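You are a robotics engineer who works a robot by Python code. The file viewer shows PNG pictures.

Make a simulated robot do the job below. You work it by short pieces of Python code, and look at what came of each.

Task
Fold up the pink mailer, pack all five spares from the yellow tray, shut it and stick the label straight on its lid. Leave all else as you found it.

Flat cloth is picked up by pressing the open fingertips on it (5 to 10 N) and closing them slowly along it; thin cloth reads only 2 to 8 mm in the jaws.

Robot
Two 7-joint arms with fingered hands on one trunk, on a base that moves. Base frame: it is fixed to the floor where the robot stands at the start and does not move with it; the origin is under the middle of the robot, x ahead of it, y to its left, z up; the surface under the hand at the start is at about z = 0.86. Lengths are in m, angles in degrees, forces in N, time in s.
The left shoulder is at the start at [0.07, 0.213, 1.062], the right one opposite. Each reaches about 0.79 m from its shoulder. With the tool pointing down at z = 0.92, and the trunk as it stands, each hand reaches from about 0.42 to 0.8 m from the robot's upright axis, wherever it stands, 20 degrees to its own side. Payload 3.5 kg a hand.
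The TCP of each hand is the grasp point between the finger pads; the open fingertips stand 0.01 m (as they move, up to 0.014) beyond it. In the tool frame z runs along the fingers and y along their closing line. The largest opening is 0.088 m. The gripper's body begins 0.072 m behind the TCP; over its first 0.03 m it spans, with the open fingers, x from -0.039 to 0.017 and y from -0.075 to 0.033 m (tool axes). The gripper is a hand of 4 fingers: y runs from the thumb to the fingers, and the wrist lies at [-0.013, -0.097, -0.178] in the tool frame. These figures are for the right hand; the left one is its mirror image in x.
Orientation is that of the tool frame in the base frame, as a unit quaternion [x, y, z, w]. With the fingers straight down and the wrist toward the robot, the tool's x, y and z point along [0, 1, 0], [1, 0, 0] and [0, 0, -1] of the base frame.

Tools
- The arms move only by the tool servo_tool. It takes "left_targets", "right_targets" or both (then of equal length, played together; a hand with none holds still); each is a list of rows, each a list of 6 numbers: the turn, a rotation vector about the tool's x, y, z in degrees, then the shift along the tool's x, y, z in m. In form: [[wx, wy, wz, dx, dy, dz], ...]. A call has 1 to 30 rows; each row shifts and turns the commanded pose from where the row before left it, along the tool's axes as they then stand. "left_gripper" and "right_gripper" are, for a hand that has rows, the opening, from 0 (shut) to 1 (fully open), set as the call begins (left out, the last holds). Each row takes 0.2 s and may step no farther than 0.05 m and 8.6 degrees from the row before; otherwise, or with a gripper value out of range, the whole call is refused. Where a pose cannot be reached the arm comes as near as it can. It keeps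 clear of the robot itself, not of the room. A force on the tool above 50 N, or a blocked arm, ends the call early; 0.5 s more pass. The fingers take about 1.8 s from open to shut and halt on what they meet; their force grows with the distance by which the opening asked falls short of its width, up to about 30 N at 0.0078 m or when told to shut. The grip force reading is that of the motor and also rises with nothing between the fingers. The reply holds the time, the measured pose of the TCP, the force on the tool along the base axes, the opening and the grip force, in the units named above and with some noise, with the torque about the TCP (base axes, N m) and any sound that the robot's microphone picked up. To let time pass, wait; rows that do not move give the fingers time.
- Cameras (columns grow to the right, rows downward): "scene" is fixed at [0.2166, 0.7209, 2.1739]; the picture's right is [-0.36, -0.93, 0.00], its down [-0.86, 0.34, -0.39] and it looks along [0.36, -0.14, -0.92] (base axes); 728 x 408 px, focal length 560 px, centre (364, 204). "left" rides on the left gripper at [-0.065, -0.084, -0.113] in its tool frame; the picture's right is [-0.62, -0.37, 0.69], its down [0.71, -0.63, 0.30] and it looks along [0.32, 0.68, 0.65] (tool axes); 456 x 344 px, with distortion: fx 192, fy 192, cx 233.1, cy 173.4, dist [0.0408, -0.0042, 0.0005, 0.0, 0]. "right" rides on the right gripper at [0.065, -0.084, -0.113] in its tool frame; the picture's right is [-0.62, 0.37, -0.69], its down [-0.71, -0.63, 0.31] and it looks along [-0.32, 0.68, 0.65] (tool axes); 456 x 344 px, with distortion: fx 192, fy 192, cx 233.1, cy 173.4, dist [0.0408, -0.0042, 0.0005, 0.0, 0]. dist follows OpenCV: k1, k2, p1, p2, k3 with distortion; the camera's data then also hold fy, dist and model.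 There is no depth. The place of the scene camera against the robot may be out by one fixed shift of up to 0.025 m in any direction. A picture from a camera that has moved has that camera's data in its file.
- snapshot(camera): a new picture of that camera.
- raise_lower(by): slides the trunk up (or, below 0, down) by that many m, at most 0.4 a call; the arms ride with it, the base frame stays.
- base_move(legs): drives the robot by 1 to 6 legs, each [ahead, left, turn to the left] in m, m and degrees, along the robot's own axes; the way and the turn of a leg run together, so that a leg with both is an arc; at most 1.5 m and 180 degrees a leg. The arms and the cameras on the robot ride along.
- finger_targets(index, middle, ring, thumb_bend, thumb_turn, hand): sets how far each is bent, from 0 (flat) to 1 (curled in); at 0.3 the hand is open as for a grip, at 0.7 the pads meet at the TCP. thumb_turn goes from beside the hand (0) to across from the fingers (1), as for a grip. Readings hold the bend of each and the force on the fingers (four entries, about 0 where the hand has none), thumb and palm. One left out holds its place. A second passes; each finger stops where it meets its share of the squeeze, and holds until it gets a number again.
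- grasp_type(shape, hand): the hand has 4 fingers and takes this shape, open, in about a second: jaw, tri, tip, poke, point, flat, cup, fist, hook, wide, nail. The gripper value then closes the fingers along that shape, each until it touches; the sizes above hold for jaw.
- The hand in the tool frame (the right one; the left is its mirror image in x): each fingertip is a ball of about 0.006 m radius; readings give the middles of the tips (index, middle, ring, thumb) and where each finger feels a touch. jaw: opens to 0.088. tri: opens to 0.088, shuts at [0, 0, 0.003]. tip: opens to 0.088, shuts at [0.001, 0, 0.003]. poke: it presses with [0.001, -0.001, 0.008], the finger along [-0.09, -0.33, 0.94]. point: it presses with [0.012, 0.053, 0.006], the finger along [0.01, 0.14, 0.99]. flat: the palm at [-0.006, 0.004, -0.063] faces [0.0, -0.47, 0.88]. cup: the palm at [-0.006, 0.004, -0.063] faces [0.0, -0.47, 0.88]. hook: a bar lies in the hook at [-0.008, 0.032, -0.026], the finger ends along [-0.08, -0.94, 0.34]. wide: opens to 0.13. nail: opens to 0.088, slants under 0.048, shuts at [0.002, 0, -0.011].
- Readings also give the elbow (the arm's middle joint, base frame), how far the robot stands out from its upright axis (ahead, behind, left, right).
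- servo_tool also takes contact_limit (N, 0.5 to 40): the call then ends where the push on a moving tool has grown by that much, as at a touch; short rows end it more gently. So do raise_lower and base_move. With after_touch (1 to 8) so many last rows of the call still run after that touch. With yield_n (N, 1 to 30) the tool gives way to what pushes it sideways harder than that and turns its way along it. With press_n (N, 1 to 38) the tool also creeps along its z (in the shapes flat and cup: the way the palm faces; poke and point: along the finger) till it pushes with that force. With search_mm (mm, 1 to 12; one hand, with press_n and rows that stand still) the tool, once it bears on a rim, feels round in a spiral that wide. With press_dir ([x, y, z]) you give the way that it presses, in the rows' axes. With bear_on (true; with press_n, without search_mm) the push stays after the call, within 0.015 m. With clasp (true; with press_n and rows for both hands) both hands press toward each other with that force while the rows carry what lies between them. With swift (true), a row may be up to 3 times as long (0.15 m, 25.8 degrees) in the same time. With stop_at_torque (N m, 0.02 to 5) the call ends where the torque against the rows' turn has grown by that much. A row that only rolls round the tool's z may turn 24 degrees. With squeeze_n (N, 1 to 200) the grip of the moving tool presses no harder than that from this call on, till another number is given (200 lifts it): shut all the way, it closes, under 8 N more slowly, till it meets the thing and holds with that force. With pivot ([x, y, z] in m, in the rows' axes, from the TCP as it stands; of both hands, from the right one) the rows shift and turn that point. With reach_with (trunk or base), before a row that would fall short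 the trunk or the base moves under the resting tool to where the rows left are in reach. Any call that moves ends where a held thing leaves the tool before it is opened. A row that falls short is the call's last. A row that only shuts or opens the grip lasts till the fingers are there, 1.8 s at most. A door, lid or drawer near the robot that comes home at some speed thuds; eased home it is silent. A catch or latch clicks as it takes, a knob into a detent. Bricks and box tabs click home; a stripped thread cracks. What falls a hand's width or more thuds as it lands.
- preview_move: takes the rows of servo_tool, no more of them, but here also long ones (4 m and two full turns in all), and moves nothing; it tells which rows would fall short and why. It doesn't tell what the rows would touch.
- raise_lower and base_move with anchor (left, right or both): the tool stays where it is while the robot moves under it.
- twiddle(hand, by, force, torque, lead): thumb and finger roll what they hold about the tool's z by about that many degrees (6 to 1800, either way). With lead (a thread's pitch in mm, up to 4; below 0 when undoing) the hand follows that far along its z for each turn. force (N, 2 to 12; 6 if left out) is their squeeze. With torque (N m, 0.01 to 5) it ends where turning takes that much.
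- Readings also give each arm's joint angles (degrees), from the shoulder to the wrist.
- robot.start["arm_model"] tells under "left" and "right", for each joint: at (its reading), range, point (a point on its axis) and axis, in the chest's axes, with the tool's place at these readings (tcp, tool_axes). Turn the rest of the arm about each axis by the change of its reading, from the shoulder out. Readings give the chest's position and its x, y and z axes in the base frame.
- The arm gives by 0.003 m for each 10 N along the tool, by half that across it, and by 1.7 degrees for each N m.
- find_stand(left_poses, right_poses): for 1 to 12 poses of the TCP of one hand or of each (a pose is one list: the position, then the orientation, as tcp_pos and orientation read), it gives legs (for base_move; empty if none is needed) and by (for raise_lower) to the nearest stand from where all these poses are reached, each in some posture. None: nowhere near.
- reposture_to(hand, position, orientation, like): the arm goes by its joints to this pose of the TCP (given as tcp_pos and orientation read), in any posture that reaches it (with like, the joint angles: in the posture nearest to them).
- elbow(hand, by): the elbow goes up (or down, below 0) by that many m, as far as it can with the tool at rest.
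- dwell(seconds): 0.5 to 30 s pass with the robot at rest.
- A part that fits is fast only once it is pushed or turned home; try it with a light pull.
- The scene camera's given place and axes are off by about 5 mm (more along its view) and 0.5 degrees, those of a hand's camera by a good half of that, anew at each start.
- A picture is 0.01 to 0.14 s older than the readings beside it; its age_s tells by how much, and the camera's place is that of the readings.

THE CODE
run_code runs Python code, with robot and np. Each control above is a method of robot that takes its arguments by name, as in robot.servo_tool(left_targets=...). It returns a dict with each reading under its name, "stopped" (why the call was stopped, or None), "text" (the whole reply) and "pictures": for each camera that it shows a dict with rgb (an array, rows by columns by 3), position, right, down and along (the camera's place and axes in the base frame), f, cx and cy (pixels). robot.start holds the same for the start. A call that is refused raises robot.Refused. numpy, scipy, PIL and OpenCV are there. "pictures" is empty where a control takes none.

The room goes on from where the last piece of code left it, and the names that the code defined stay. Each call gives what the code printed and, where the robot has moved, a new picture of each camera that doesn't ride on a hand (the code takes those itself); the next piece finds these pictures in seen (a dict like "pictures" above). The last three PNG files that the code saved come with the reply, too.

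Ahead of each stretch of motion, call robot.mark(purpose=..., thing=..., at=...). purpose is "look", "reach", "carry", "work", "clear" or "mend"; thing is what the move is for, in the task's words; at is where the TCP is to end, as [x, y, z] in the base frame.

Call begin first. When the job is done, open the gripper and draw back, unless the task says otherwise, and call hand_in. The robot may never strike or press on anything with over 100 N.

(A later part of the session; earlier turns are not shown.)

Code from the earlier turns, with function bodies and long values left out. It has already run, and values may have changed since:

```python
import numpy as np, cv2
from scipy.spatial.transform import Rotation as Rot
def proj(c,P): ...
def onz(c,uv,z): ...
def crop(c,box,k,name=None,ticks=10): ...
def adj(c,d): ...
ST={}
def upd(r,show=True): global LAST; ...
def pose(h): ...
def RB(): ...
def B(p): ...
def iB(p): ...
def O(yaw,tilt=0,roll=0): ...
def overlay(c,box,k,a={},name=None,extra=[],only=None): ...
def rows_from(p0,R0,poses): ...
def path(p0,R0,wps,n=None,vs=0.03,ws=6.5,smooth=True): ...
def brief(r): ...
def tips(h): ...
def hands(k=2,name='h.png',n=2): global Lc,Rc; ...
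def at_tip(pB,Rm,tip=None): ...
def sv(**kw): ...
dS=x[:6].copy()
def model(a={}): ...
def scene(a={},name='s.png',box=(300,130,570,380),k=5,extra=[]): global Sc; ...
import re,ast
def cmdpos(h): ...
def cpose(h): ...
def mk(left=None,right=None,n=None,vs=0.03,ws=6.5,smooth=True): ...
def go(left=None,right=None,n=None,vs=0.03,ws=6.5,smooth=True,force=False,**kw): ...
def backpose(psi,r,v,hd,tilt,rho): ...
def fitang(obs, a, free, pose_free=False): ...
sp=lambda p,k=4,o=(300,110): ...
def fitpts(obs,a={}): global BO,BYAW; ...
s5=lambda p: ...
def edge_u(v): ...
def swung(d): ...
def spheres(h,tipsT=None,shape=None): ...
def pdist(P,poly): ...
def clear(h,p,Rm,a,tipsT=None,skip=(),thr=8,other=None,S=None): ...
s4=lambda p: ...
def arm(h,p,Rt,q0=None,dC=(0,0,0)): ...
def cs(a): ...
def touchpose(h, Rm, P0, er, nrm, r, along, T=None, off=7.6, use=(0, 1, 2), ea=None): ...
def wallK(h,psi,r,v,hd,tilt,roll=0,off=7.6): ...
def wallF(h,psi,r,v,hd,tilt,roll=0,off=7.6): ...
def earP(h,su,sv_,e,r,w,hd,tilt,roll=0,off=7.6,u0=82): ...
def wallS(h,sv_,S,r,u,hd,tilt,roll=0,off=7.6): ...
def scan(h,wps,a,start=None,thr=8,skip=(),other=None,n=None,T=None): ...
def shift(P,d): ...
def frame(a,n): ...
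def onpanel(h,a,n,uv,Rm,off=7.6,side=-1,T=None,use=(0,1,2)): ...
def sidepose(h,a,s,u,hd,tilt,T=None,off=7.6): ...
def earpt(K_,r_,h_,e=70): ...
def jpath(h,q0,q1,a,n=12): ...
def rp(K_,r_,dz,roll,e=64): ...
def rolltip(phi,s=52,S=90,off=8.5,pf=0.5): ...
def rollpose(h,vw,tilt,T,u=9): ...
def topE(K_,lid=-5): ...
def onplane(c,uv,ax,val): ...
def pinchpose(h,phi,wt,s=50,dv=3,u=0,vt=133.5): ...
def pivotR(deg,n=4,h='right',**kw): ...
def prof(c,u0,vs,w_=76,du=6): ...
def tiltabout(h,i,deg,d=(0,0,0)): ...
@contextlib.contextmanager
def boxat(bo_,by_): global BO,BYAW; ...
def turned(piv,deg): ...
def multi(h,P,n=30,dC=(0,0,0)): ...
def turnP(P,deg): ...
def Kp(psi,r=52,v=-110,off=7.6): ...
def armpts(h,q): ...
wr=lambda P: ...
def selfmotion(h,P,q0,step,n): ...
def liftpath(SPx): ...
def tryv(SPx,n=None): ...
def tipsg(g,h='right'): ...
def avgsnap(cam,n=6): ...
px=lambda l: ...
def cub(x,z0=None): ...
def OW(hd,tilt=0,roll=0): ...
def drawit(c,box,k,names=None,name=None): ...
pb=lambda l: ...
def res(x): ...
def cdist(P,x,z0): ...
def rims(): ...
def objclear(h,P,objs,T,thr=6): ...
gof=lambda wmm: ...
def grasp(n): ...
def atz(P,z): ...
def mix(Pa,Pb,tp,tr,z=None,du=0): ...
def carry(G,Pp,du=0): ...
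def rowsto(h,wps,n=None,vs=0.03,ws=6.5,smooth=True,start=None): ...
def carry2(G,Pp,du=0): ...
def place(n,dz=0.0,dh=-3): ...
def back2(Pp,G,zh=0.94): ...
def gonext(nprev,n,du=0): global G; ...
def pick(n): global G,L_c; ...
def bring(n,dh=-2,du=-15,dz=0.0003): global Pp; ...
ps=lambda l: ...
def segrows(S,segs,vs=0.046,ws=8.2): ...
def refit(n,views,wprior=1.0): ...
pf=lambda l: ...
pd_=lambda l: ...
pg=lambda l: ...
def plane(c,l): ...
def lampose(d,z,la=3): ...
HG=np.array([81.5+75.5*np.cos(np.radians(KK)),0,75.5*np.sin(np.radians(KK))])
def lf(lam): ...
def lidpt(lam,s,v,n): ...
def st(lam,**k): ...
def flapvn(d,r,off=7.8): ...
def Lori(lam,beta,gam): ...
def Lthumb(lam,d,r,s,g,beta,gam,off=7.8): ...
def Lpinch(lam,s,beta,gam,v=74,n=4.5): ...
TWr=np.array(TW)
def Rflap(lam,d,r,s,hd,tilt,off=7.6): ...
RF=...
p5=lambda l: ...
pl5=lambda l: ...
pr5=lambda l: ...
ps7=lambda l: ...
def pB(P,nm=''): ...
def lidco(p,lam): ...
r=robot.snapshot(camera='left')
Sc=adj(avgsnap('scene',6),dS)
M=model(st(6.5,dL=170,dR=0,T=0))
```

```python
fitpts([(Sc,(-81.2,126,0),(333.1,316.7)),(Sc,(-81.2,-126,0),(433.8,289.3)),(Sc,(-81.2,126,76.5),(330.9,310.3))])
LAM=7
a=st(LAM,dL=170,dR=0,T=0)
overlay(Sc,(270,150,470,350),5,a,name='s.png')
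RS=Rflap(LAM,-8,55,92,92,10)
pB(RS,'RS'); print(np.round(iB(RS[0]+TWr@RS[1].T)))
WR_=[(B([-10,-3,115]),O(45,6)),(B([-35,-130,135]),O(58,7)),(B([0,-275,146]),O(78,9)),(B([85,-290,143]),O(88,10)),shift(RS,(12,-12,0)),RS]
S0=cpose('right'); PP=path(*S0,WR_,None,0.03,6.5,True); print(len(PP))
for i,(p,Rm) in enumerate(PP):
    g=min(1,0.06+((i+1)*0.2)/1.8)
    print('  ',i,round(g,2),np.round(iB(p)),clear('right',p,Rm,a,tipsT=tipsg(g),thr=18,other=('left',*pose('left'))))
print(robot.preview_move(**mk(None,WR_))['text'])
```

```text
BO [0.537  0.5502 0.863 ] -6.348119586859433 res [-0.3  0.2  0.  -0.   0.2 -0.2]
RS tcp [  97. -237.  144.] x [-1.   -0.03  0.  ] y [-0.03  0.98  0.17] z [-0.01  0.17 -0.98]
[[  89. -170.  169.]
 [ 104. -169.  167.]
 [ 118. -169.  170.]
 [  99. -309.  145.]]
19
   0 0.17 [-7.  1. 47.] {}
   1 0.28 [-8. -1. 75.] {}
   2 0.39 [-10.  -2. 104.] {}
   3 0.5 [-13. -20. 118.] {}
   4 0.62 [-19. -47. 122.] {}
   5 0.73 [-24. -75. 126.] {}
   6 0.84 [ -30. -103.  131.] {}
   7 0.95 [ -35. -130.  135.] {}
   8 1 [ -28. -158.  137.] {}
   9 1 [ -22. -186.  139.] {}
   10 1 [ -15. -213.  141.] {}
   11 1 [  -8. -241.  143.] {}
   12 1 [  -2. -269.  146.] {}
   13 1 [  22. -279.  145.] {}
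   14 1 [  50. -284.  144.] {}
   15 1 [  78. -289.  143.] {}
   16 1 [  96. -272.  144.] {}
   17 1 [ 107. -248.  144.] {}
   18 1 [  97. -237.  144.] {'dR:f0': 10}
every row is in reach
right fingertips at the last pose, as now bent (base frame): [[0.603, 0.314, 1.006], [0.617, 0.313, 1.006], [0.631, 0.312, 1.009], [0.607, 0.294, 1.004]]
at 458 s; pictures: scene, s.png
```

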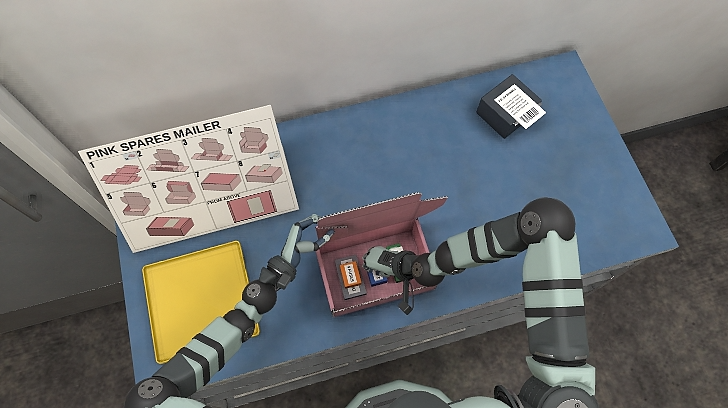

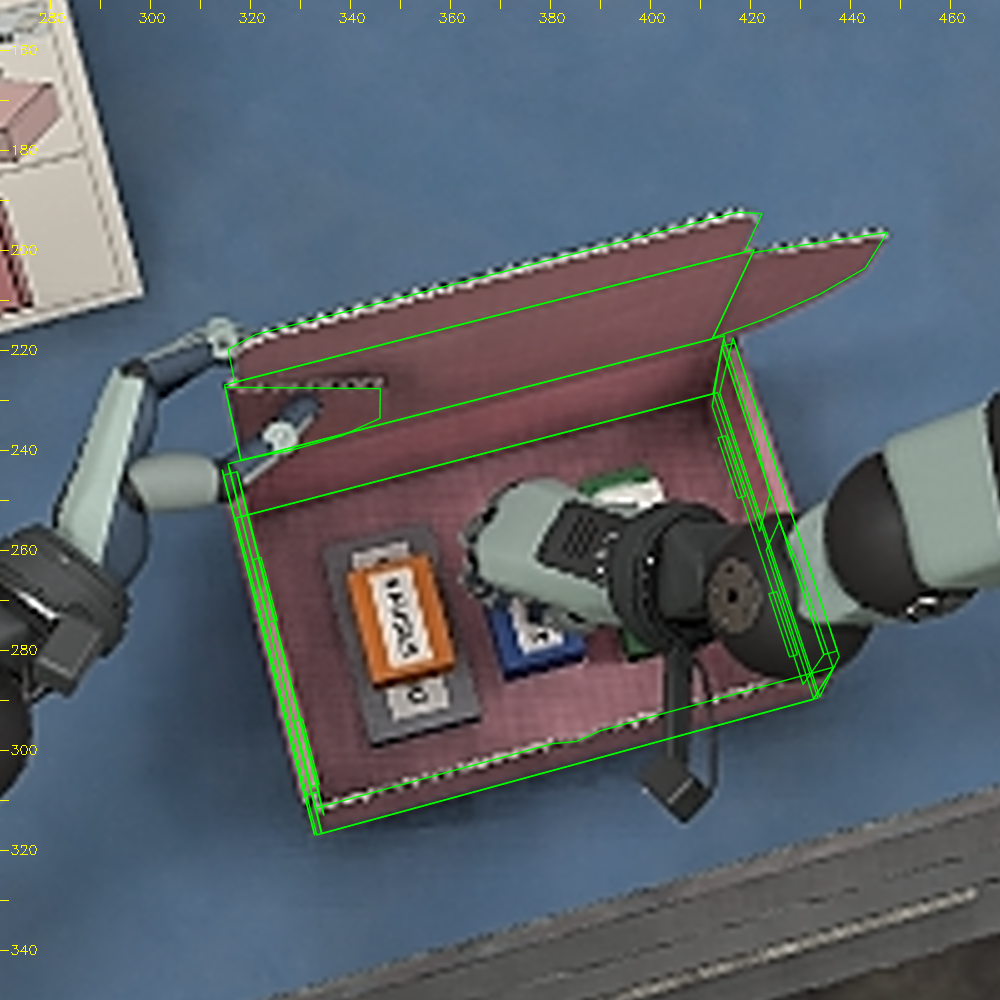

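```python
robot.mark(purpose='work',thing='lid of the pink mailer (hold it steady)',at=[float(x) for x in pose('left')[0]])
pd=pose('left')[1].T@RB()@(-lf(LAM)[0]); print(np.round(pd,2))
r=sv(left_targets=[[0,0,0,0,0,0]]*4,press_n=9,press_dir=[float(x) for x in pd],bear_on=True)
print(np.round(tips('left')))
if ST['left_width']<0.02 and ST['left_ft_force'][2]>4:
    robot.mark(purpose='reach',thing='right dust flap of the pink mailer',at=[float(x) for x in RS[0]])
    r=go(right=WR_,right_gripper=1.0)
    print(np.round(tips('right')))
scene(a,box=(280,140,490,350),k=5); hands(2)
```

```text
[1.   0.02 0.09]
t 459.4 stopped: None
  left B [ 65.3  85.  193.9] F(box) [-0.3 -0.7  8.6] w 0.0104 g 14.8 ff [5.9, 5.0, 0.0, 0.0, 10.4, 0.0] q [ 76.  50.  66. 102. -32.  -4. -24.]
  right B [-5.   2.  37.3] F(box) [ 0.9 -1.   7.3] w 0.0087 g 0.0 ff [0.0, 0.0, 0.0, 0.1, 7.7, 0.0] q [110.  18.  31. 114.  -1.  27. -59.]
  > left joints allow a turn about the tool's z of: [70.0, -210.0]
[[ 73.  82. 201.]
 [ 77.  84. 186.]
 [ 81.  87. 173.]
 [ 60.  85. 194.]]
t 464.4 stopped: None
  left B [ 65.6  86.1 194.4] F(box) [-0.4  1.3  9.1] w 0.007 g 14.9 ff [5.3, 6.2, 1.3, 0.0, 12.8, 0.0] q [ 76.  50.  66. 102. -32.  -4. -24.]
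  right B [  98.1 -236.8  145.2] F(box) [0.3 0.  0.5] w 0.1298 g 0.0 ff [0.0, 0.0, 0.0, 0.0, 0.1, 0.1] q [ 109.   38.   28.   59.  -14.  -70. -100.]
  > right joints allow a turn about the tool's z of: [200.0, -40.0]
[[  91. -170.  169.]
 [ 105. -168.  168.]
 [ 119. -168.  170.]
 [ 101. -309.  146.]]
at 464 s; pictures: scene, s.png, h.png
```

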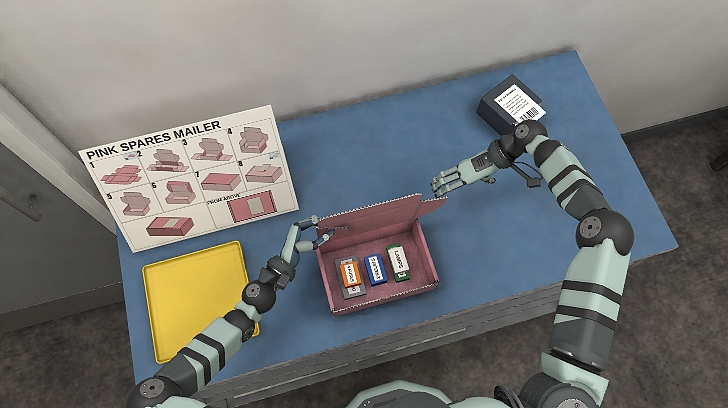

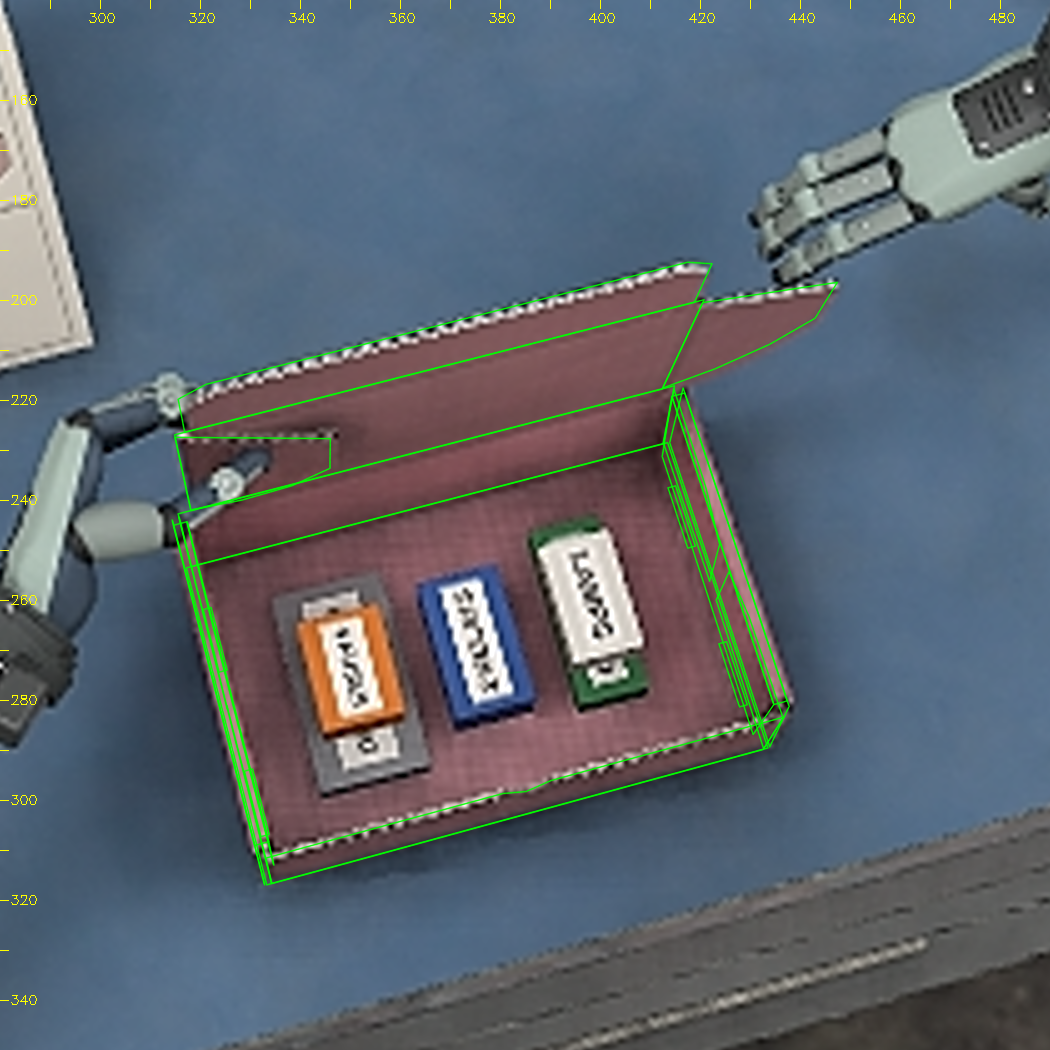

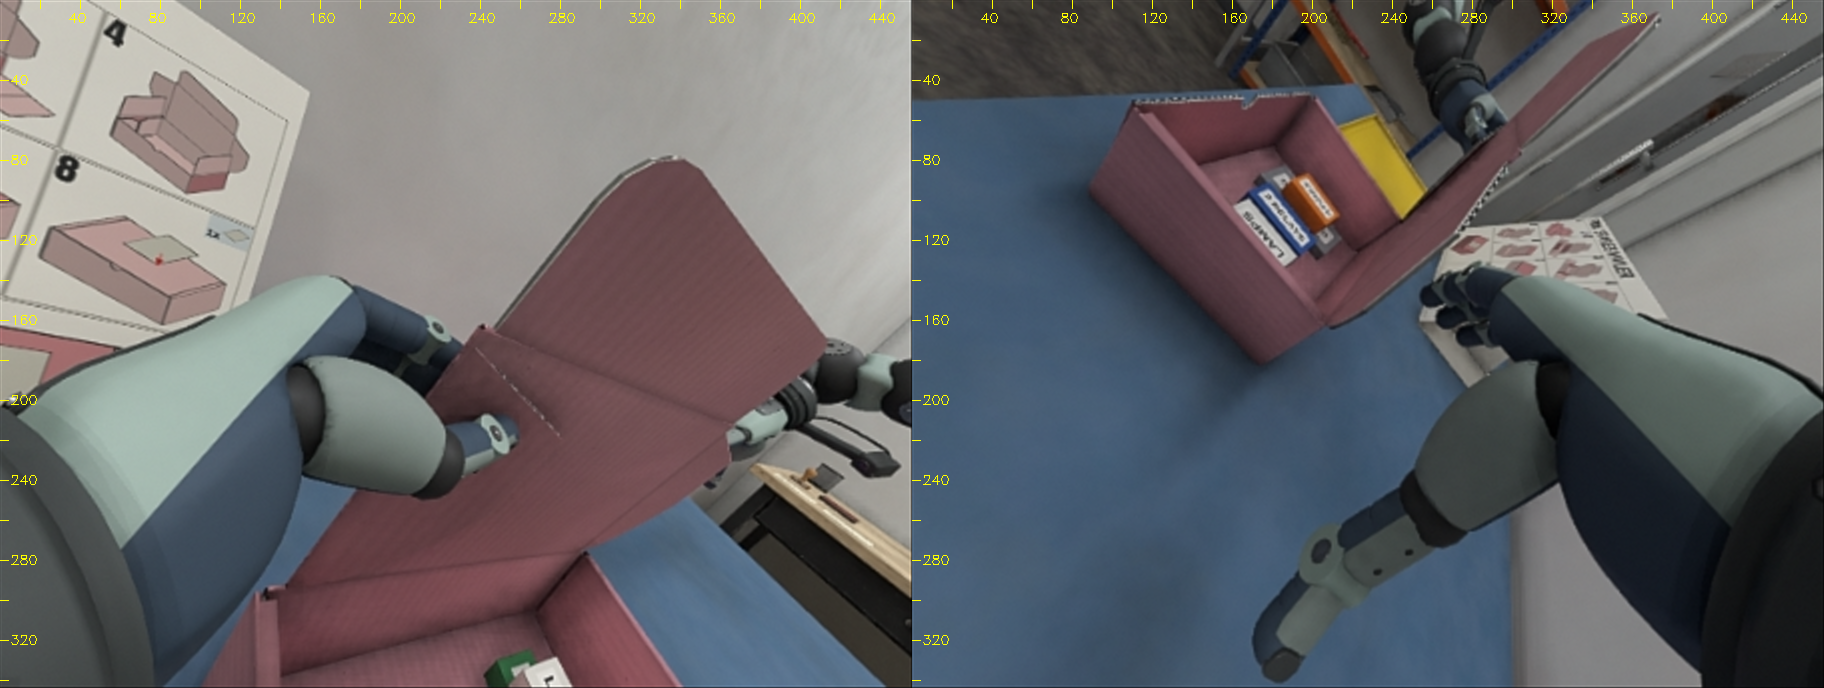

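```python
RFp=[(7,0,55,92,92,10),(7,30,55,92,92,10),(7,58,55,94,90,10),(7,84,52,96,88,10),(7,106,42,98,88,10)]
WF=[Rflap(*x) for x in RFp]; ok=True
for x,w in zip(RFp,WF):
    T=iB(w[0]+TWr@w[1].T); print(x,[lidco(t,7).tolist() for t in T[:3]],clear('right',*w,st(7,dL=170,dR=x[1],T=0),tipsT=TWr,thr=8))
m=mk(None,WF,vs=0.012,ws=4); print(len(m['right_targets']),robot.preview_move(**m)['text'])
```

```text
(7, 0, 55, 92, 92, 10) [[91.9, -171.4, -8.6], [88.1, -170.5, -23.6], [89.9, -170.3, -37.8]] {'dR:f0': 2}
(7, 30, 55, 92, 92, 10) [[91.9, -167.9, 20.0], [88.1, -167.1, 5.0], [89.9, -166.9, -9.3]] {'dR:f0': 1}
(7, 58, 55, 94, 90, 10) [[94.2, -152.6, 42.5], [90.3, -152.2, 27.5], [92.1, -152.5, 13.3]] {'dR:f0': 1}
(7, 84, 52, 96, 88, 10) [[97.3, -130.3, 58.6], [93.5, -130.5, 43.6], [95.3, -131.3, 29.4]] {'dR:f0': 1, 'dR:f1': 2, 'dR:f2': 5}
(7, 106, 42, 98, 88, 10) [[100.2, -112.6, 65.7], [96.4, -112.8, 50.7], [98.2, -113.6, 36.5]] {'dR:f0': 7, 'dR:f1': 3, 'dR:f2': 0}
11 every row is in reach
right fingertips at the last pose, as now bent (base frame): [[0.531, 0.436, 1.03], [0.546, 0.435, 1.029], [0.559, 0.433, 1.032], [0.516, 0.298, 1.006]]
at 464 s; pictures: scene
```

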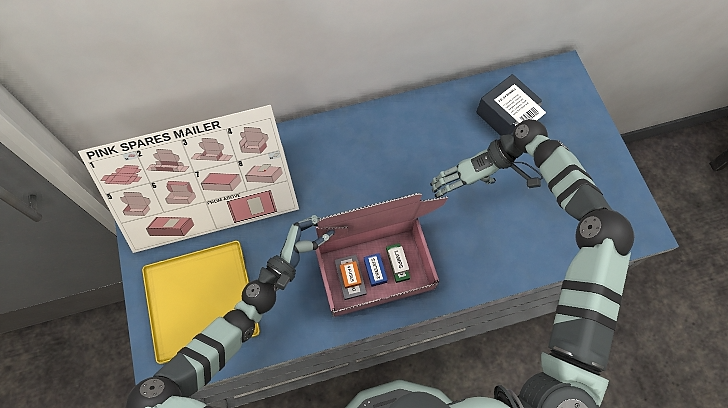

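```python
robot.mark(purpose='work',thing='right dust flap of the pink mailer',at=[float(x) for x in WF[-1][0]])
r=go(right=WF,vs=0.012,ws=4)
print(np.round(tips('right')),np.round(tips('left')))
a=st(7,dL=170,dR=106,T=0)
scene(a,box=(280,140,490,350),k=5); hands(2)
```

```text
t 467.1 stopped: None
  left B [ 65.4  86.  194.4] F(box) [-1.   1.8  8.1] w 0.0068 g 14.8 ff [5.7, 6.0, 1.1, 0.0, 12.9, 0.1] q [ 76.  50.  66. 102. -32.  -4. -24.]
  right B [   9.7 -181.5  143. ] F(box) [ 0.5 -2.8 -0.2] w 0.1299 g 0.1 ff [0.0, 0.3, 1.8, 0.0, 0.0, 0.1] q [ 128.   44.   16.   97.   -7.  -46. -103.]
  > right joints allow a turn about the tool's z of: [320.0, -130.0]
[[   6. -113.  169.]
 [  22. -114.  166.]
 [  36. -117.  168.]
 [   7. -253.  143.]] [[ 73.  83. 201.]
 [ 75.  85. 186.]
 [ 77.  88. 174.]
 [ 59.  84. 194.]]
at 467 s; pictures: scene, s.png, h.png
```

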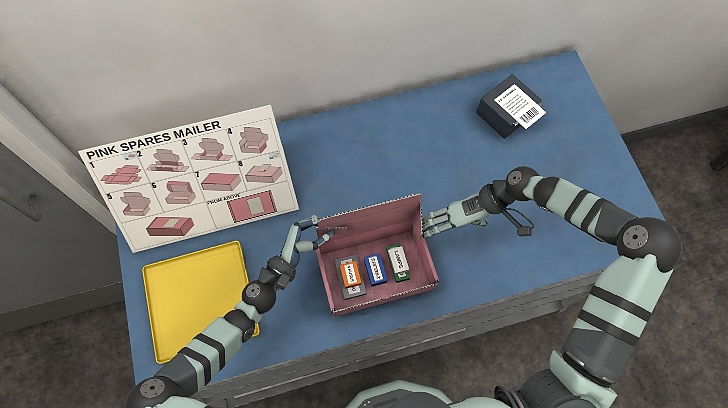

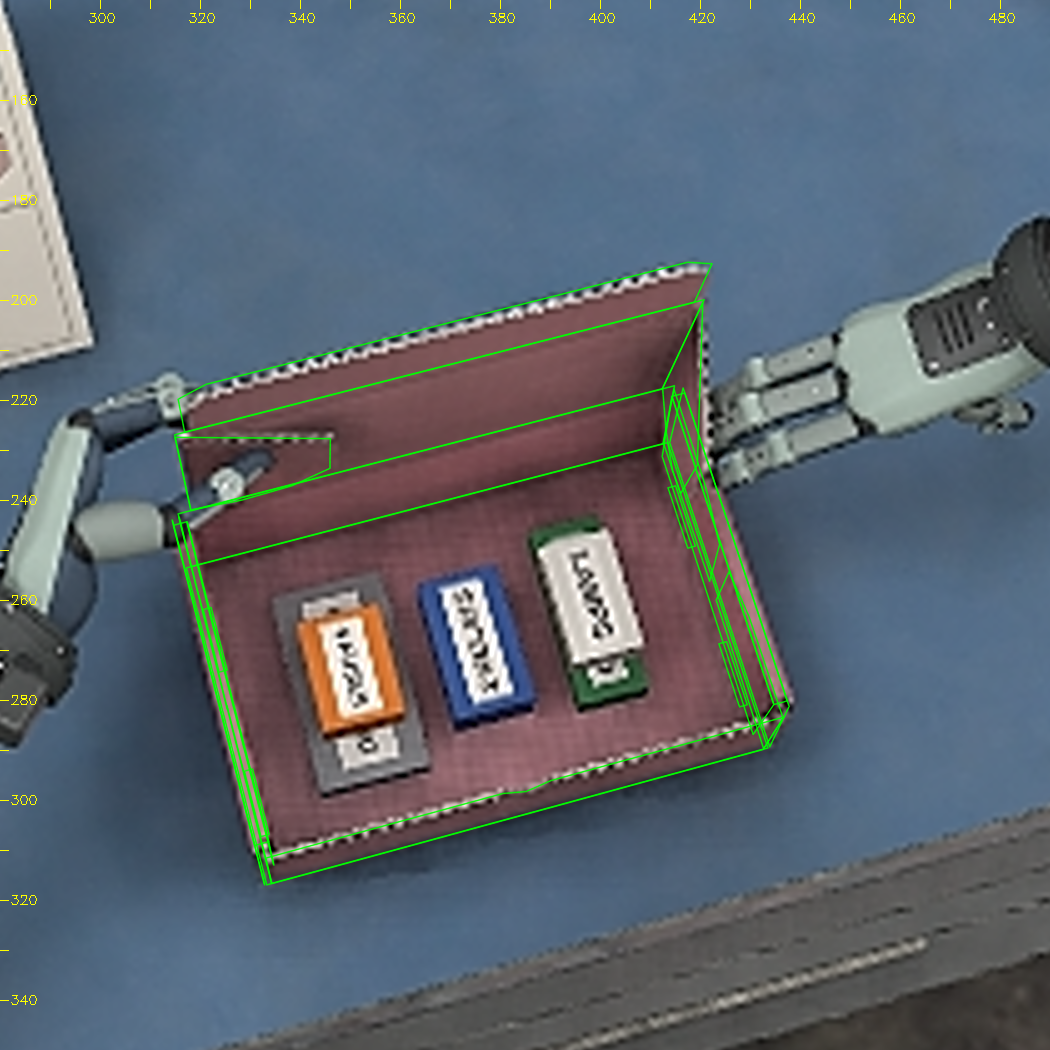

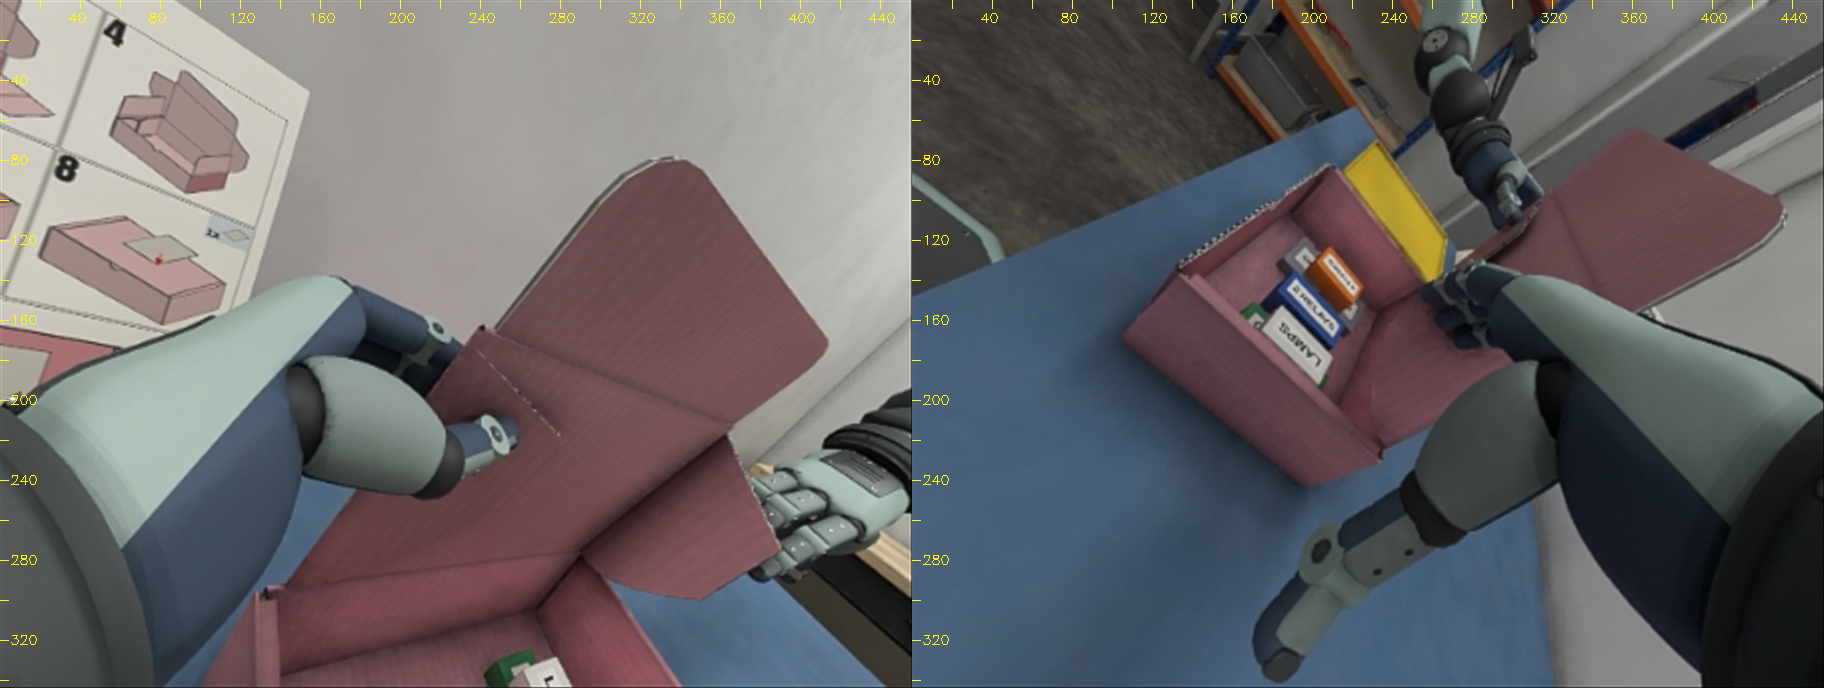

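```python
def hingerot(P,dl,ds=0,lam0=7):
    ax=RB()@np.array([0,-1.,0]); Q=Rot.from_rotvec(ax*np.radians(dl)).as_matrix(); c=B(HG)
    p=P[0]+RB()@lf(lam0)[0]*ds/1000
    return (c+Q@(p-c),Q@P[1])
PL=pose('left'); print('L lid co',lidco(iB(PL[0]),7), np.round((cmdpos('left')-PL[0])@RB()*1000,1))
LAM2=48; ls=[7+(LAM2-7)*f for f in (0.04,0.12,0.24,0.37,0.5,0.63,0.76,0.88,0.96,1.0)]
PLs=[hingerot(PL,l-7,ds=1.0*min(1,(l-7)/4)) for l in ls]
PRs=[Rflap(l,107+min(1,(l-7)/10),42-4*(l-7)/41,98+4*(l-7)/41,88,10) for l in ls]
for l,pl,pr in zip(ls,PLs,PRs):
    aa=st(l,dL=170,dR=107,T=0)
    print(round(l),np.round(iB(pl[0])),np.round(iB(pr[0])),clear('left',*pl,aa,thr=10,skip=('lid','dL')),clear('right',*pr,aa,thr=10,tipsT=TWr))
m=dict(left_targets=rows_from(*cpose('left'),PLs),right_targets=rows_from(*cpose('right'),PRs))
print(robot.preview_move(**m)['text'])
q,e,er,mg,P=arm('left',*PLs[-1]); print(np.round(q),mg,np.round(P))
q,e,er,mg,P=arm('right',*PRs[-1]); print(np.round(q),mg,np.round(P))
```

```text
L lid co [120.3  86.    3.7] [ 0.4 -1.2 -7.1]
9 [ 62.  86. 194.] [   7. -180.  141.] {} {'dR:f0': 8, 'dR:f1': 4, 'dR:f2': 0}
12 [ 55.  86. 193.] [   2. -180.  138.] {} {'dR:f0': 8, 'dR:f1': 3, 'dR:f2': 0}
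17 [ 45.  86. 190.] [  -5. -179.  133.] {} {'dR:f0': 7, 'dR:f1': 3, 'dR:f2': 0}
22 [ 35.  86. 186.] [ -12. -180.  127.] {} {'dR:f0': 7, 'dR:f1': 3, 'dR:f2': 0}
28 [ 24.  86. 181.] [ -18. -180.  120.] {} {'dR:f0': 7, 'dR:f1': 3, 'dR:f2': 0}
33 [ 15.  86. 175.] [ -24. -180.  113.] {} {'dR:f0': 6, 'dR:f1': 2, 'dR:f2': 0}
38 [  6.  86. 169.] [ -29. -180.  105.] {} {'dR:f0': 6, 'dR:f1': 2, 'dR:f2': 0}
43 [ -2.  86. 162.] [ -33. -180.   98.] {} {'dR:f0': 5, 'dR:f1': 1, 'dR:f2': 0}
46 [ -7.  86. 157.] [ -35. -180.   93.] {} {'dR:f0': 5, 'dR:f1': 1, 'dR:f2': 0}
48 [ -9.  86. 154.] [ -36. -180.   90.] {} {'dR:f0': 5, 'dR:f1': 1, 'dR:f2': 0}
every row is in reach
left fingertips at the last pose, as now bent (base frame): [[0.538, 0.633, 1.028], [0.549, 0.634, 1.018], [0.56, 0.637, 1.01], [0.533, 0.635, 1.013]]
right fingertips at the last pose, as now bent (base frame): [[0.485, 0.443, 0.978], [0.501, 0.441, 0.976], [0.514, 0.437, 0.977], [0.471, 0.304, 0.953]]
[ 48.  45.  78.  91. -56. -31. -63.] 27.55180393977905 [[-401.  173.  372.]
 [-402.  240.  372.]
 [-357.  304.  330.]
 [-239.  432.  215.]
 [-139.  298.   67.]
 [ -78.  262.   81.]
 [ -52.  219.  104.]]
[ 126.   44.    8.  104.  -13.  -36. -108.] 39.5962025560315 [[-396. -118.  371.]
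 [-395. -186.  371.]
 [-342. -246.  409.]
 [-200. -383.  474.]
 [ -70. -339.  298.]
 [ -28. -307.  248.]
 [ -27. -267.  211.]]
at 467 s; pictures: scene
```

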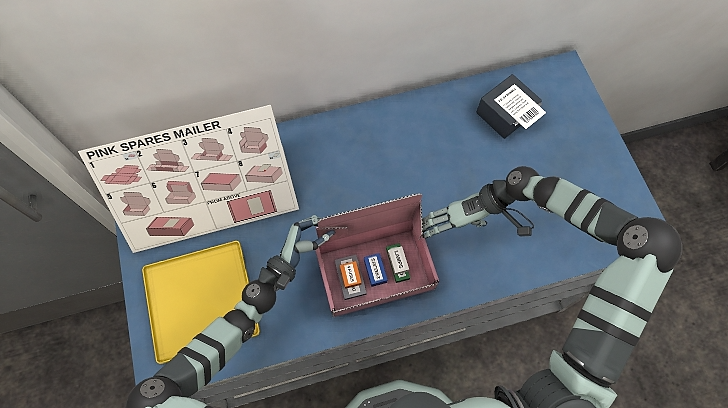

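```python
print('tray',np.round(iB(onz(Sc,[(142,266),(238,241),(260,333),(155,365)],0.878))))
def cmdpose(h,d=0.1):
    def tp(row):
        t=robot.preview_move(**{h+'_targets':[row]})['text']
        m=re.search(r'\(base frame\): (\[\[.*\]\])',t); return np.array(ast.literal_eval(m.group(1))).mean(0),'every row is in reach' in t
    p0,_=tp([0]*6); V=[];U=[]
    for i in range(3):
        for sg in (1,-1):
            e=np.zeros(3); e[i]=sg*d; p,ok=tp([0,0,0]+list(e))
            if ok: V.append(p-p0); U.append(e)
    Rm=Rot.align_vectors(V,U)[0].as_matrix()
    return p0-Rm@np.array(ST[h+'_fingertips']).mean(0),Rm
CL=cmdpose('left'); print('cmd-meas',np.round((CL[0]-PL[0])@RB()*1000,1),np.round(np.degrees(Rot.from_matrix(PL[1].T@CL[1]).as_rotvec()),1))
print('meas vs Lori',np.round(np.degrees(Rot.from_matrix(Lori(7,5,0).T@PL[1]).as_rotvec()),1))
for lam2,db,dz in ((48,0,0),(48,17,0),(45,17,0),(48,22,0),(48,17,8)):
    P=hingerot(PL,lam2-7,1); P=(P[0],P[1]@Rot.from_euler('y',db,degrees=True).as_matrix())
    q,e,er,mg,Pt=arm('left',*P); print(lam2,db,np.round(q),round(mg),np.round(Pt[3:]).tolist(),clear('left',*P,st(lam2,dL=170,dR=100,T=105),thr=12))
```

```text
tray [[158. 543.  15.]
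 [160. 306.  15.]
 [-76. 298.  15.]
 [-83. 542.  15.]]
cmd-meas [ 0.5 -1.2 -7. ] [-0.1  0.4 -0.5]
meas vs Lori [-1.  -0.3 -0.4]
48 0 [ 48.  45.  78.  91. -56. -31. -63.] 28 [[-239.0, 432.0, 215.0], [-139.0, 298.0, 67.0], [-78.0, 262.0, 81.0], [-52.0, 219.0, 104.0]] {'lid:f0': -2, 'lid:f1': -3, 'lid:f2': -2, 'lid:th': 3, 'dL:f0': 3, 'dL:f1': 3, 'dL:f2': 3, 'dL:th': -3}
48 17 [ 56.  51.  68. 107. -55. -11. -81.] 29 [[-240.0, 456.0, 249.0], [-171.0, 300.0, 105.0], [-116.0, 254.0, 116.0], [-81.0, 214.0, 130.0]] {'lid:f0': -2, 'lid:f1': -3, 'lid:f2': -2, 'lid:th': 3, 'T:thenar': 6, 'T:th': 2, 'dL:f0': 4, 'dL:f1': 2, 'dL:f2': 2, 'dL:th': -3}
45 17 [ 59.  52.  66. 109. -53.  -8. -78.] 31 [[-236.0, 458.0, 259.0], [-167.0, 302.0, 116.0], [-114.0, 254.0, 127.0], [-78.0, 214.0, 139.0]] {'lid:f0': -2, 'lid:f1': -3, 'lid:f2': -2, 'lid:th': 3, 'T:thenar': 6, 'T:th': 2, 'dL:f0': 4, 'dL:f1': 2, 'dL:f2': 2, 'dL:th': -3}
48 22 [ 58.  52.  66. 111. -55.  -5. -86.] 29 [[-240.0, 459.0, 255.0], [-180.0, 297.0, 114.0], [-127.0, 249.0, 126.0], [-89.0, 210.0, 138.0]] {'lid:f0': -2, 'lid:f1': -3, 'lid:f2': -2, 'lid:th': 3, 'T:thenar': 4, 'T:th': -1, 'dL:f0': 4, 'dL:f1': 2, 'dL:f2': 1, 'dL:th': -3}
48 17 [ 56.  51.  68. 107. -55. -11. -81.] 29 [[-240.0, 456.0, 249.0], [-171.0, 300.0, 105.0], [-116.0, 254.0, 116.0], [-81.0, 214.0, 130.0]] {'lid:f0': -2, 'lid:f1': -3, 'lid:f2': -2, 'lid:th': 3, 'T:thenar': 6, 'T:th': 2, 'dL:f0': 4, 'dL:f1': 2, 'dL:f2': 2, 'dL:th': -3}
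at 467 s; pictures: scene
```

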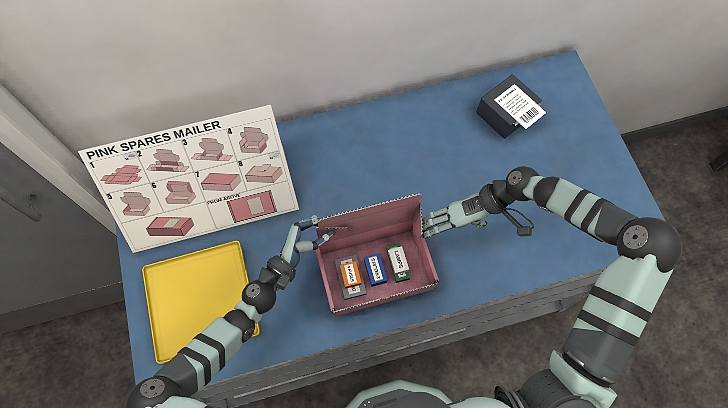

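```python
LAM2=47; fr=(0.02,0.10,0.22,0.35,0.48,0.61,0.74,0.86,0.95,1.0); ls=[7+(LAM2-7)*f for f in fr]
def Ry(d): return Rot.from_euler('y',d,degrees=True).as_matrix()
def Rx(d): return Rot.from_euler('x',d,degrees=True).as_matrix()
def Rz(d): return Rot.from_euler('z',d,degrees=True).as_matrix()
PLs=[]
for f,l in zip(fr,ls):
    P=hingerot(PL,l-7,ds=0.0); PLs.append((P[0],P[1]@Ry(5*f)))
PRs=[Rflap(l,107+min(1,(l-7)/10),42-4*(l-7)/41,98+4*(l-7)/41,88,10) for l in ls]
m=dict(left_targets=rows_from(*CL,PLs),right_targets=rows_from(*cpose('right'),PRs))
t=robot.preview_move(**m)['text']; assert 'every row is in reach' in t,t
robot.mark(purpose='work',thing='lid of the pink mailer',at=[float(x) for x in PLs[-1][0]])
r=sv(**m)
print(np.round(tips('right')),np.round(tips('left')))
a=st(LAM2,dL=170,dR=107,T=0)
scene(a,box=(280,170,490,380),k=5); hands(2)
```

```text
t 469.6 stopped: None
  left B [ -7.9  85.  158.5] F(box) [0.3 1.1 3.6] w 0.0071 g 14.8 ff [6.8, 6.0, 1.2, 0.1, 11.1, 0.1] q [ 60.  45.  60.  96. -65. -20. -64.]
  right B [ -35.  -180.5   91.8] F(box) [-1.6 -1.7 -0.7] w 0.1302 g 0.0 ff [0.0, 0.6, 1.7, 0.0, 0.0, 0.0] q [ 126.   46.   11.  105.   -9.  -37. -110.]
  > left joints allow a turn about the tool's z of: [120.0, -300.0]
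  > right joints allow a turn about the tool's z of: [310.0, -110.0]
[[ -39. -113.  117.]
 [ -24. -113.  116.]
 [  -9. -113.  120.]
 [ -37. -252.   92.]] [[ -5.  82. 168.]
 [  5.  83. 159.]
 [ 14.  89. 150.]
 [-12.  84. 153.]]
at 470 s; pictures: scene, s.png, h.png
```

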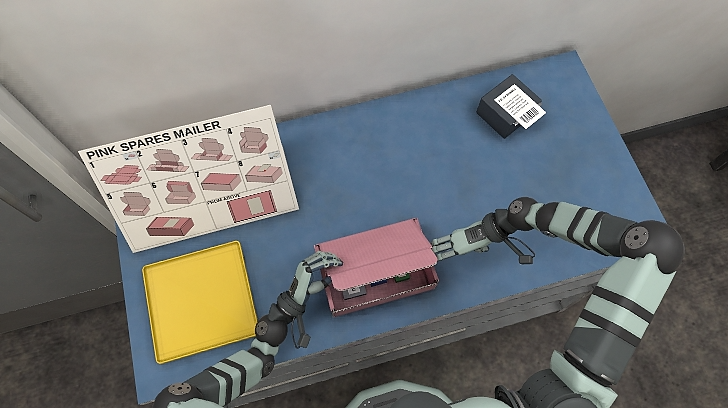

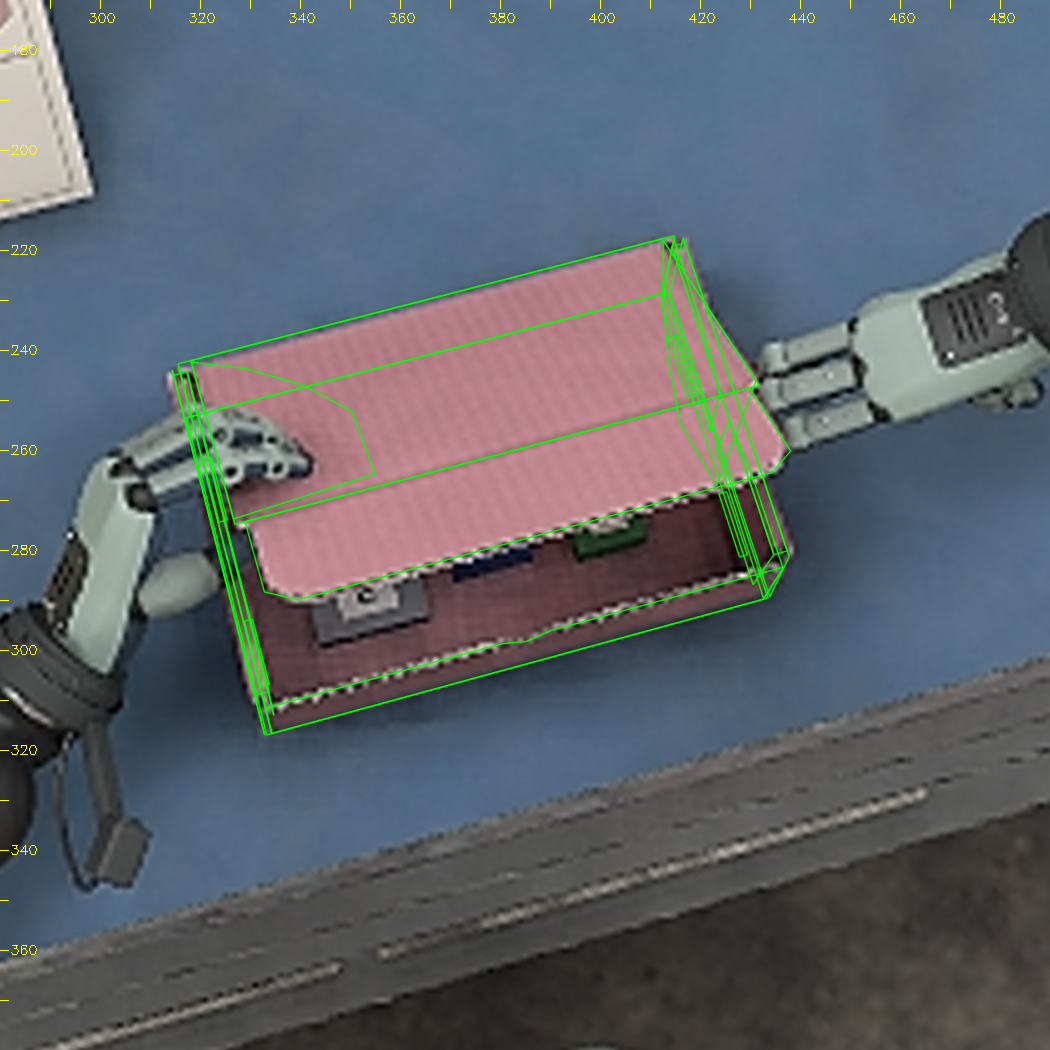

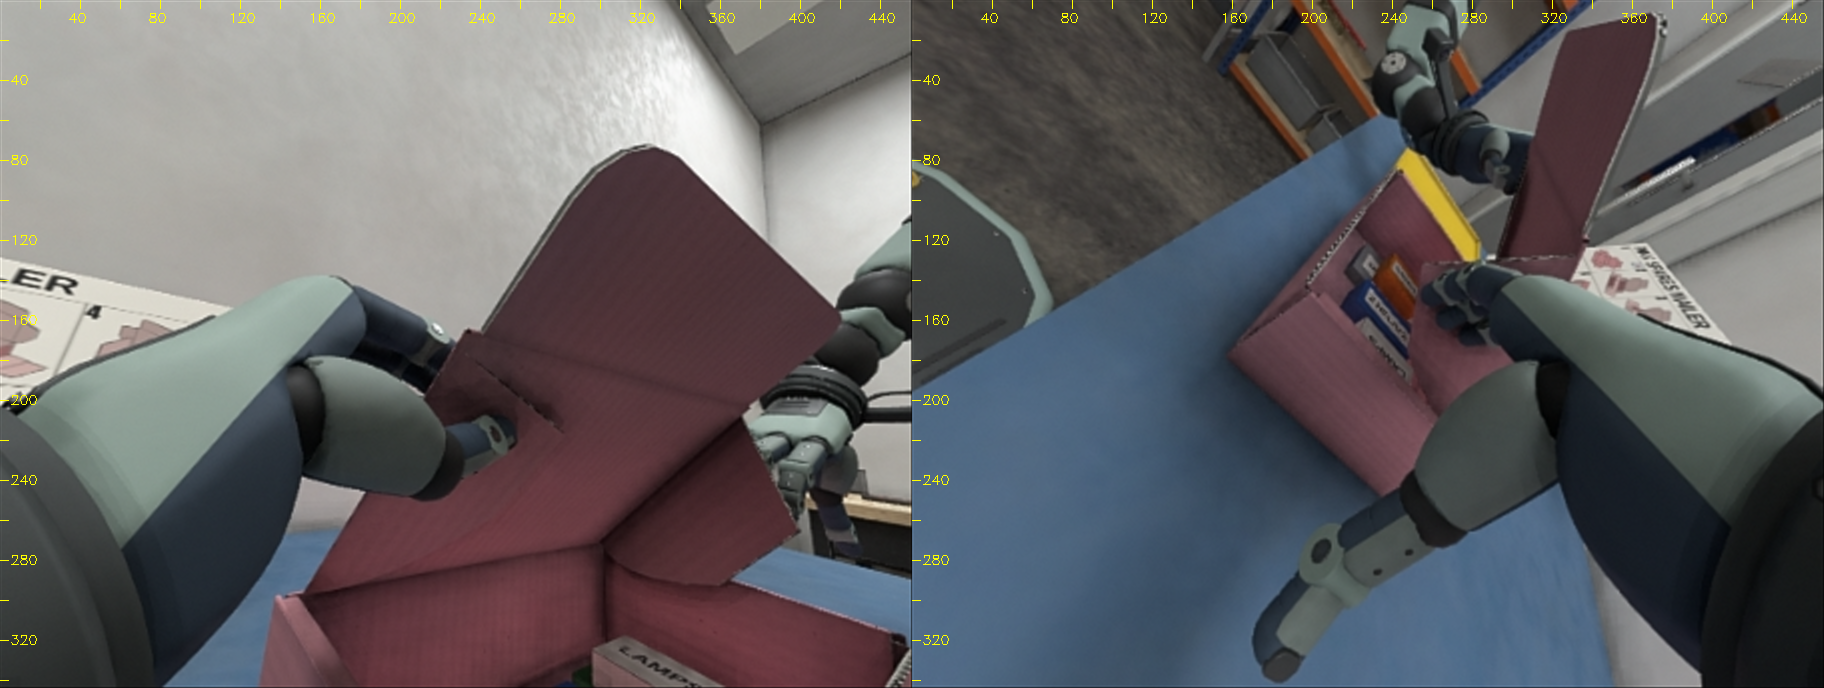

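```python
def tuckpt(lam,T,r,v,off=7.8):
    c,s=cs(T); return lidpt(lam,153.5+r*c+off*s,v,r*s-off*c)
GR=gof(70); TR=tipsg(GR); print(GR,TR)
def Rtuck(lam,T,r,v,hd,tilt,off=7.8): return at_tip(tuckpt(lam,T,r,v,off),O(hd,tilt),TR[3])
HD=8; VT=8
seq=[(0,56,4,22),(0,56,4,7.8),(25,55,5,7.8),(50,53,6,7.8),(72,48,6,7.8),(90,43,3,7.8),(104,39,-3,7.8),(105,39,-7,7.8)]
q=None
for T,r_,tl,off in seq:
    P=Rtuck(47,T,r_,VT,HD,tl,off); Tp=iB(P[0]+TR@P[1].T); q,e,er,mg,Pt=arm('right',*P,q0=q)
    print(T,np.round(iB(P[0])),[lidco(t,47).round().tolist() for t in Tp],clear('right',*P,st(47,dL=170,dR=89,T=T),tipsT=TR,thr=12,other=('left',*pose('left'))),np.round(q),round(mg),round(e,4))
PE=P
for l in (55,65,72):
    P=hingerot(PE,l-47); q,e,er,mg,Pt=arm('right',*P,q0=q); Tp=iB(P[0]+TR@P[1].T)
    print(l,np.round(Tp[3]),clear('right',*P,st(l,dL=89,dR=89,T=105),tipsT=TR,thr=12),np.round(q),round(mg),round(e,4),np.round(Pt[3:]).tolist())
```

```text
0.5423076923076923 [[ 0.005   0.0421  0.0026]
 [-0.009   0.0431  0.0033]
 [-0.023   0.0421 -0.0001]
 [ 0.     -0.0421  0.0023]]
0 [-13.  14. 240.] [[153.0, 25.0, -82.0], [150.0, 11.0, -84.0], [152.0, -3.0, -87.0], [210.0, 8.0, -22.0]] {} [140.   9.  59. 122.  56.   9.  13.] 22 0.0
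0 [-23.  14. 229.] [[153.0, 25.0, -68.0], [150.0, 11.0, -70.0], [152.0, -3.0, -73.0], [210.0, 8.0, -8.0]] {'T:th': 0} [137.   9.  62. 124.  59.  11.  15.] 20 0.0
25 [-37.  14. 211.] [[151.0, 25.0, -45.0], [149.0, 11.0, -47.0], [150.0, -3.0, -50.0], [207.0, 8.0, 16.0]] {'T:th': 1} [136.   7.  61. 128.  60.  16.  21.] 16 0.0
50 [-41.  14. 188.] [[139.0, 25.0, -27.0], [137.0, 11.0, -28.0], [138.0, -3.0, -31.0], [194.0, 8.0, 36.0]] {'T:th': 0} [134.   4.  59. 129.  60.  21.  24.] 15 0.0
72 [-33.  14. 170.] [[121.0, 25.0, -19.0], [119.0, 11.0, -21.0], [121.0, -3.0, -24.0], [176.0, 8.0, 43.0]] {'T:th': 0} [130.   3.  57. 127.  60.  24.  23.] 17 0.0
90 [-22.  14. 159.] [[104.0, 25.0, -16.0], [101.0, 11.0, -18.0], [103.0, -3.0, -21.0], [161.0, 8.0, 43.0]] {'lid:f0': 9, 'lid:f1': 11, 'T:th': 0} [127.   5.  56. 123.  57.  22.  17.] 21 0.0
104 [-13.  14. 150.] [[88.0, 25.0, -13.0], [85.0, 11.0, -15.0], [87.0, -3.0, -18.0], [152.0, 8.0, 40.0]] {'lid:f0': 6, 'lid:f1': 8, 'lid:f2': 11, 'T:th': 0} [125.   7.  56. 117.  55.  15.   9.] 27 0.0
105 [-12.  14. 147.] [[84.0, 25.0, -8.0], [81.0, 11.0, -10.0], [82.0, -3.0, -13.0], [151.0, 8.0, 40.0]] {'lid:f0': 2, 'lid:f1': 3, 'lid:f2': 6, 'lid:th': 12, 'T:th': 1} [124.   7.  56. 114.  54.  10.   6.] 30 0.0
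55 [-63.   8. 130.] {'lid:f0': 2, 'lid:f1': 3, 'lid:f2': 6, 'lid:th': 12, 'T:th': 1} [123.   3.  55. 120.  57.  22.  15.] 24 0.0 [[-138.0, -177.0, 519.0], [-140.0, -3.0, 378.0], [-119.0, -9.0, 309.0], [-85.0, -5.0, 266.0]]
65 [-70.   8. 103.] {'lid:f0': 2, 'lid:f1': 3, 'lid:f2': 6, 'lid:th': 12, 'T:th': 1} [121.  -7.  51. 125.  65.  37.  32.] 16 0.0 [[-137.0, -127.0, 504.0], [-178.0, 14.0, 335.0], [-156.0, -9.0, 270.0], [-115.0, -5.0, 233.0]]
72 [-72.   8.  84.] {'F:th': 10, 'lid:f0': 2, 'lid:f1': 3, 'lid:f2': 6, 'lid:th': 12, 'T:th': 1} [118. -18.  46. 125.  74.  44.  50.] 5 0.0 [[-143.0, -75.0, 481.0], [-207.0, 29.0, 294.0], [-178.0, -9.0, 240.0], [-133.0, -5.0, 208.0]]
at 470 s; pictures: none, as the robot has not moved
```

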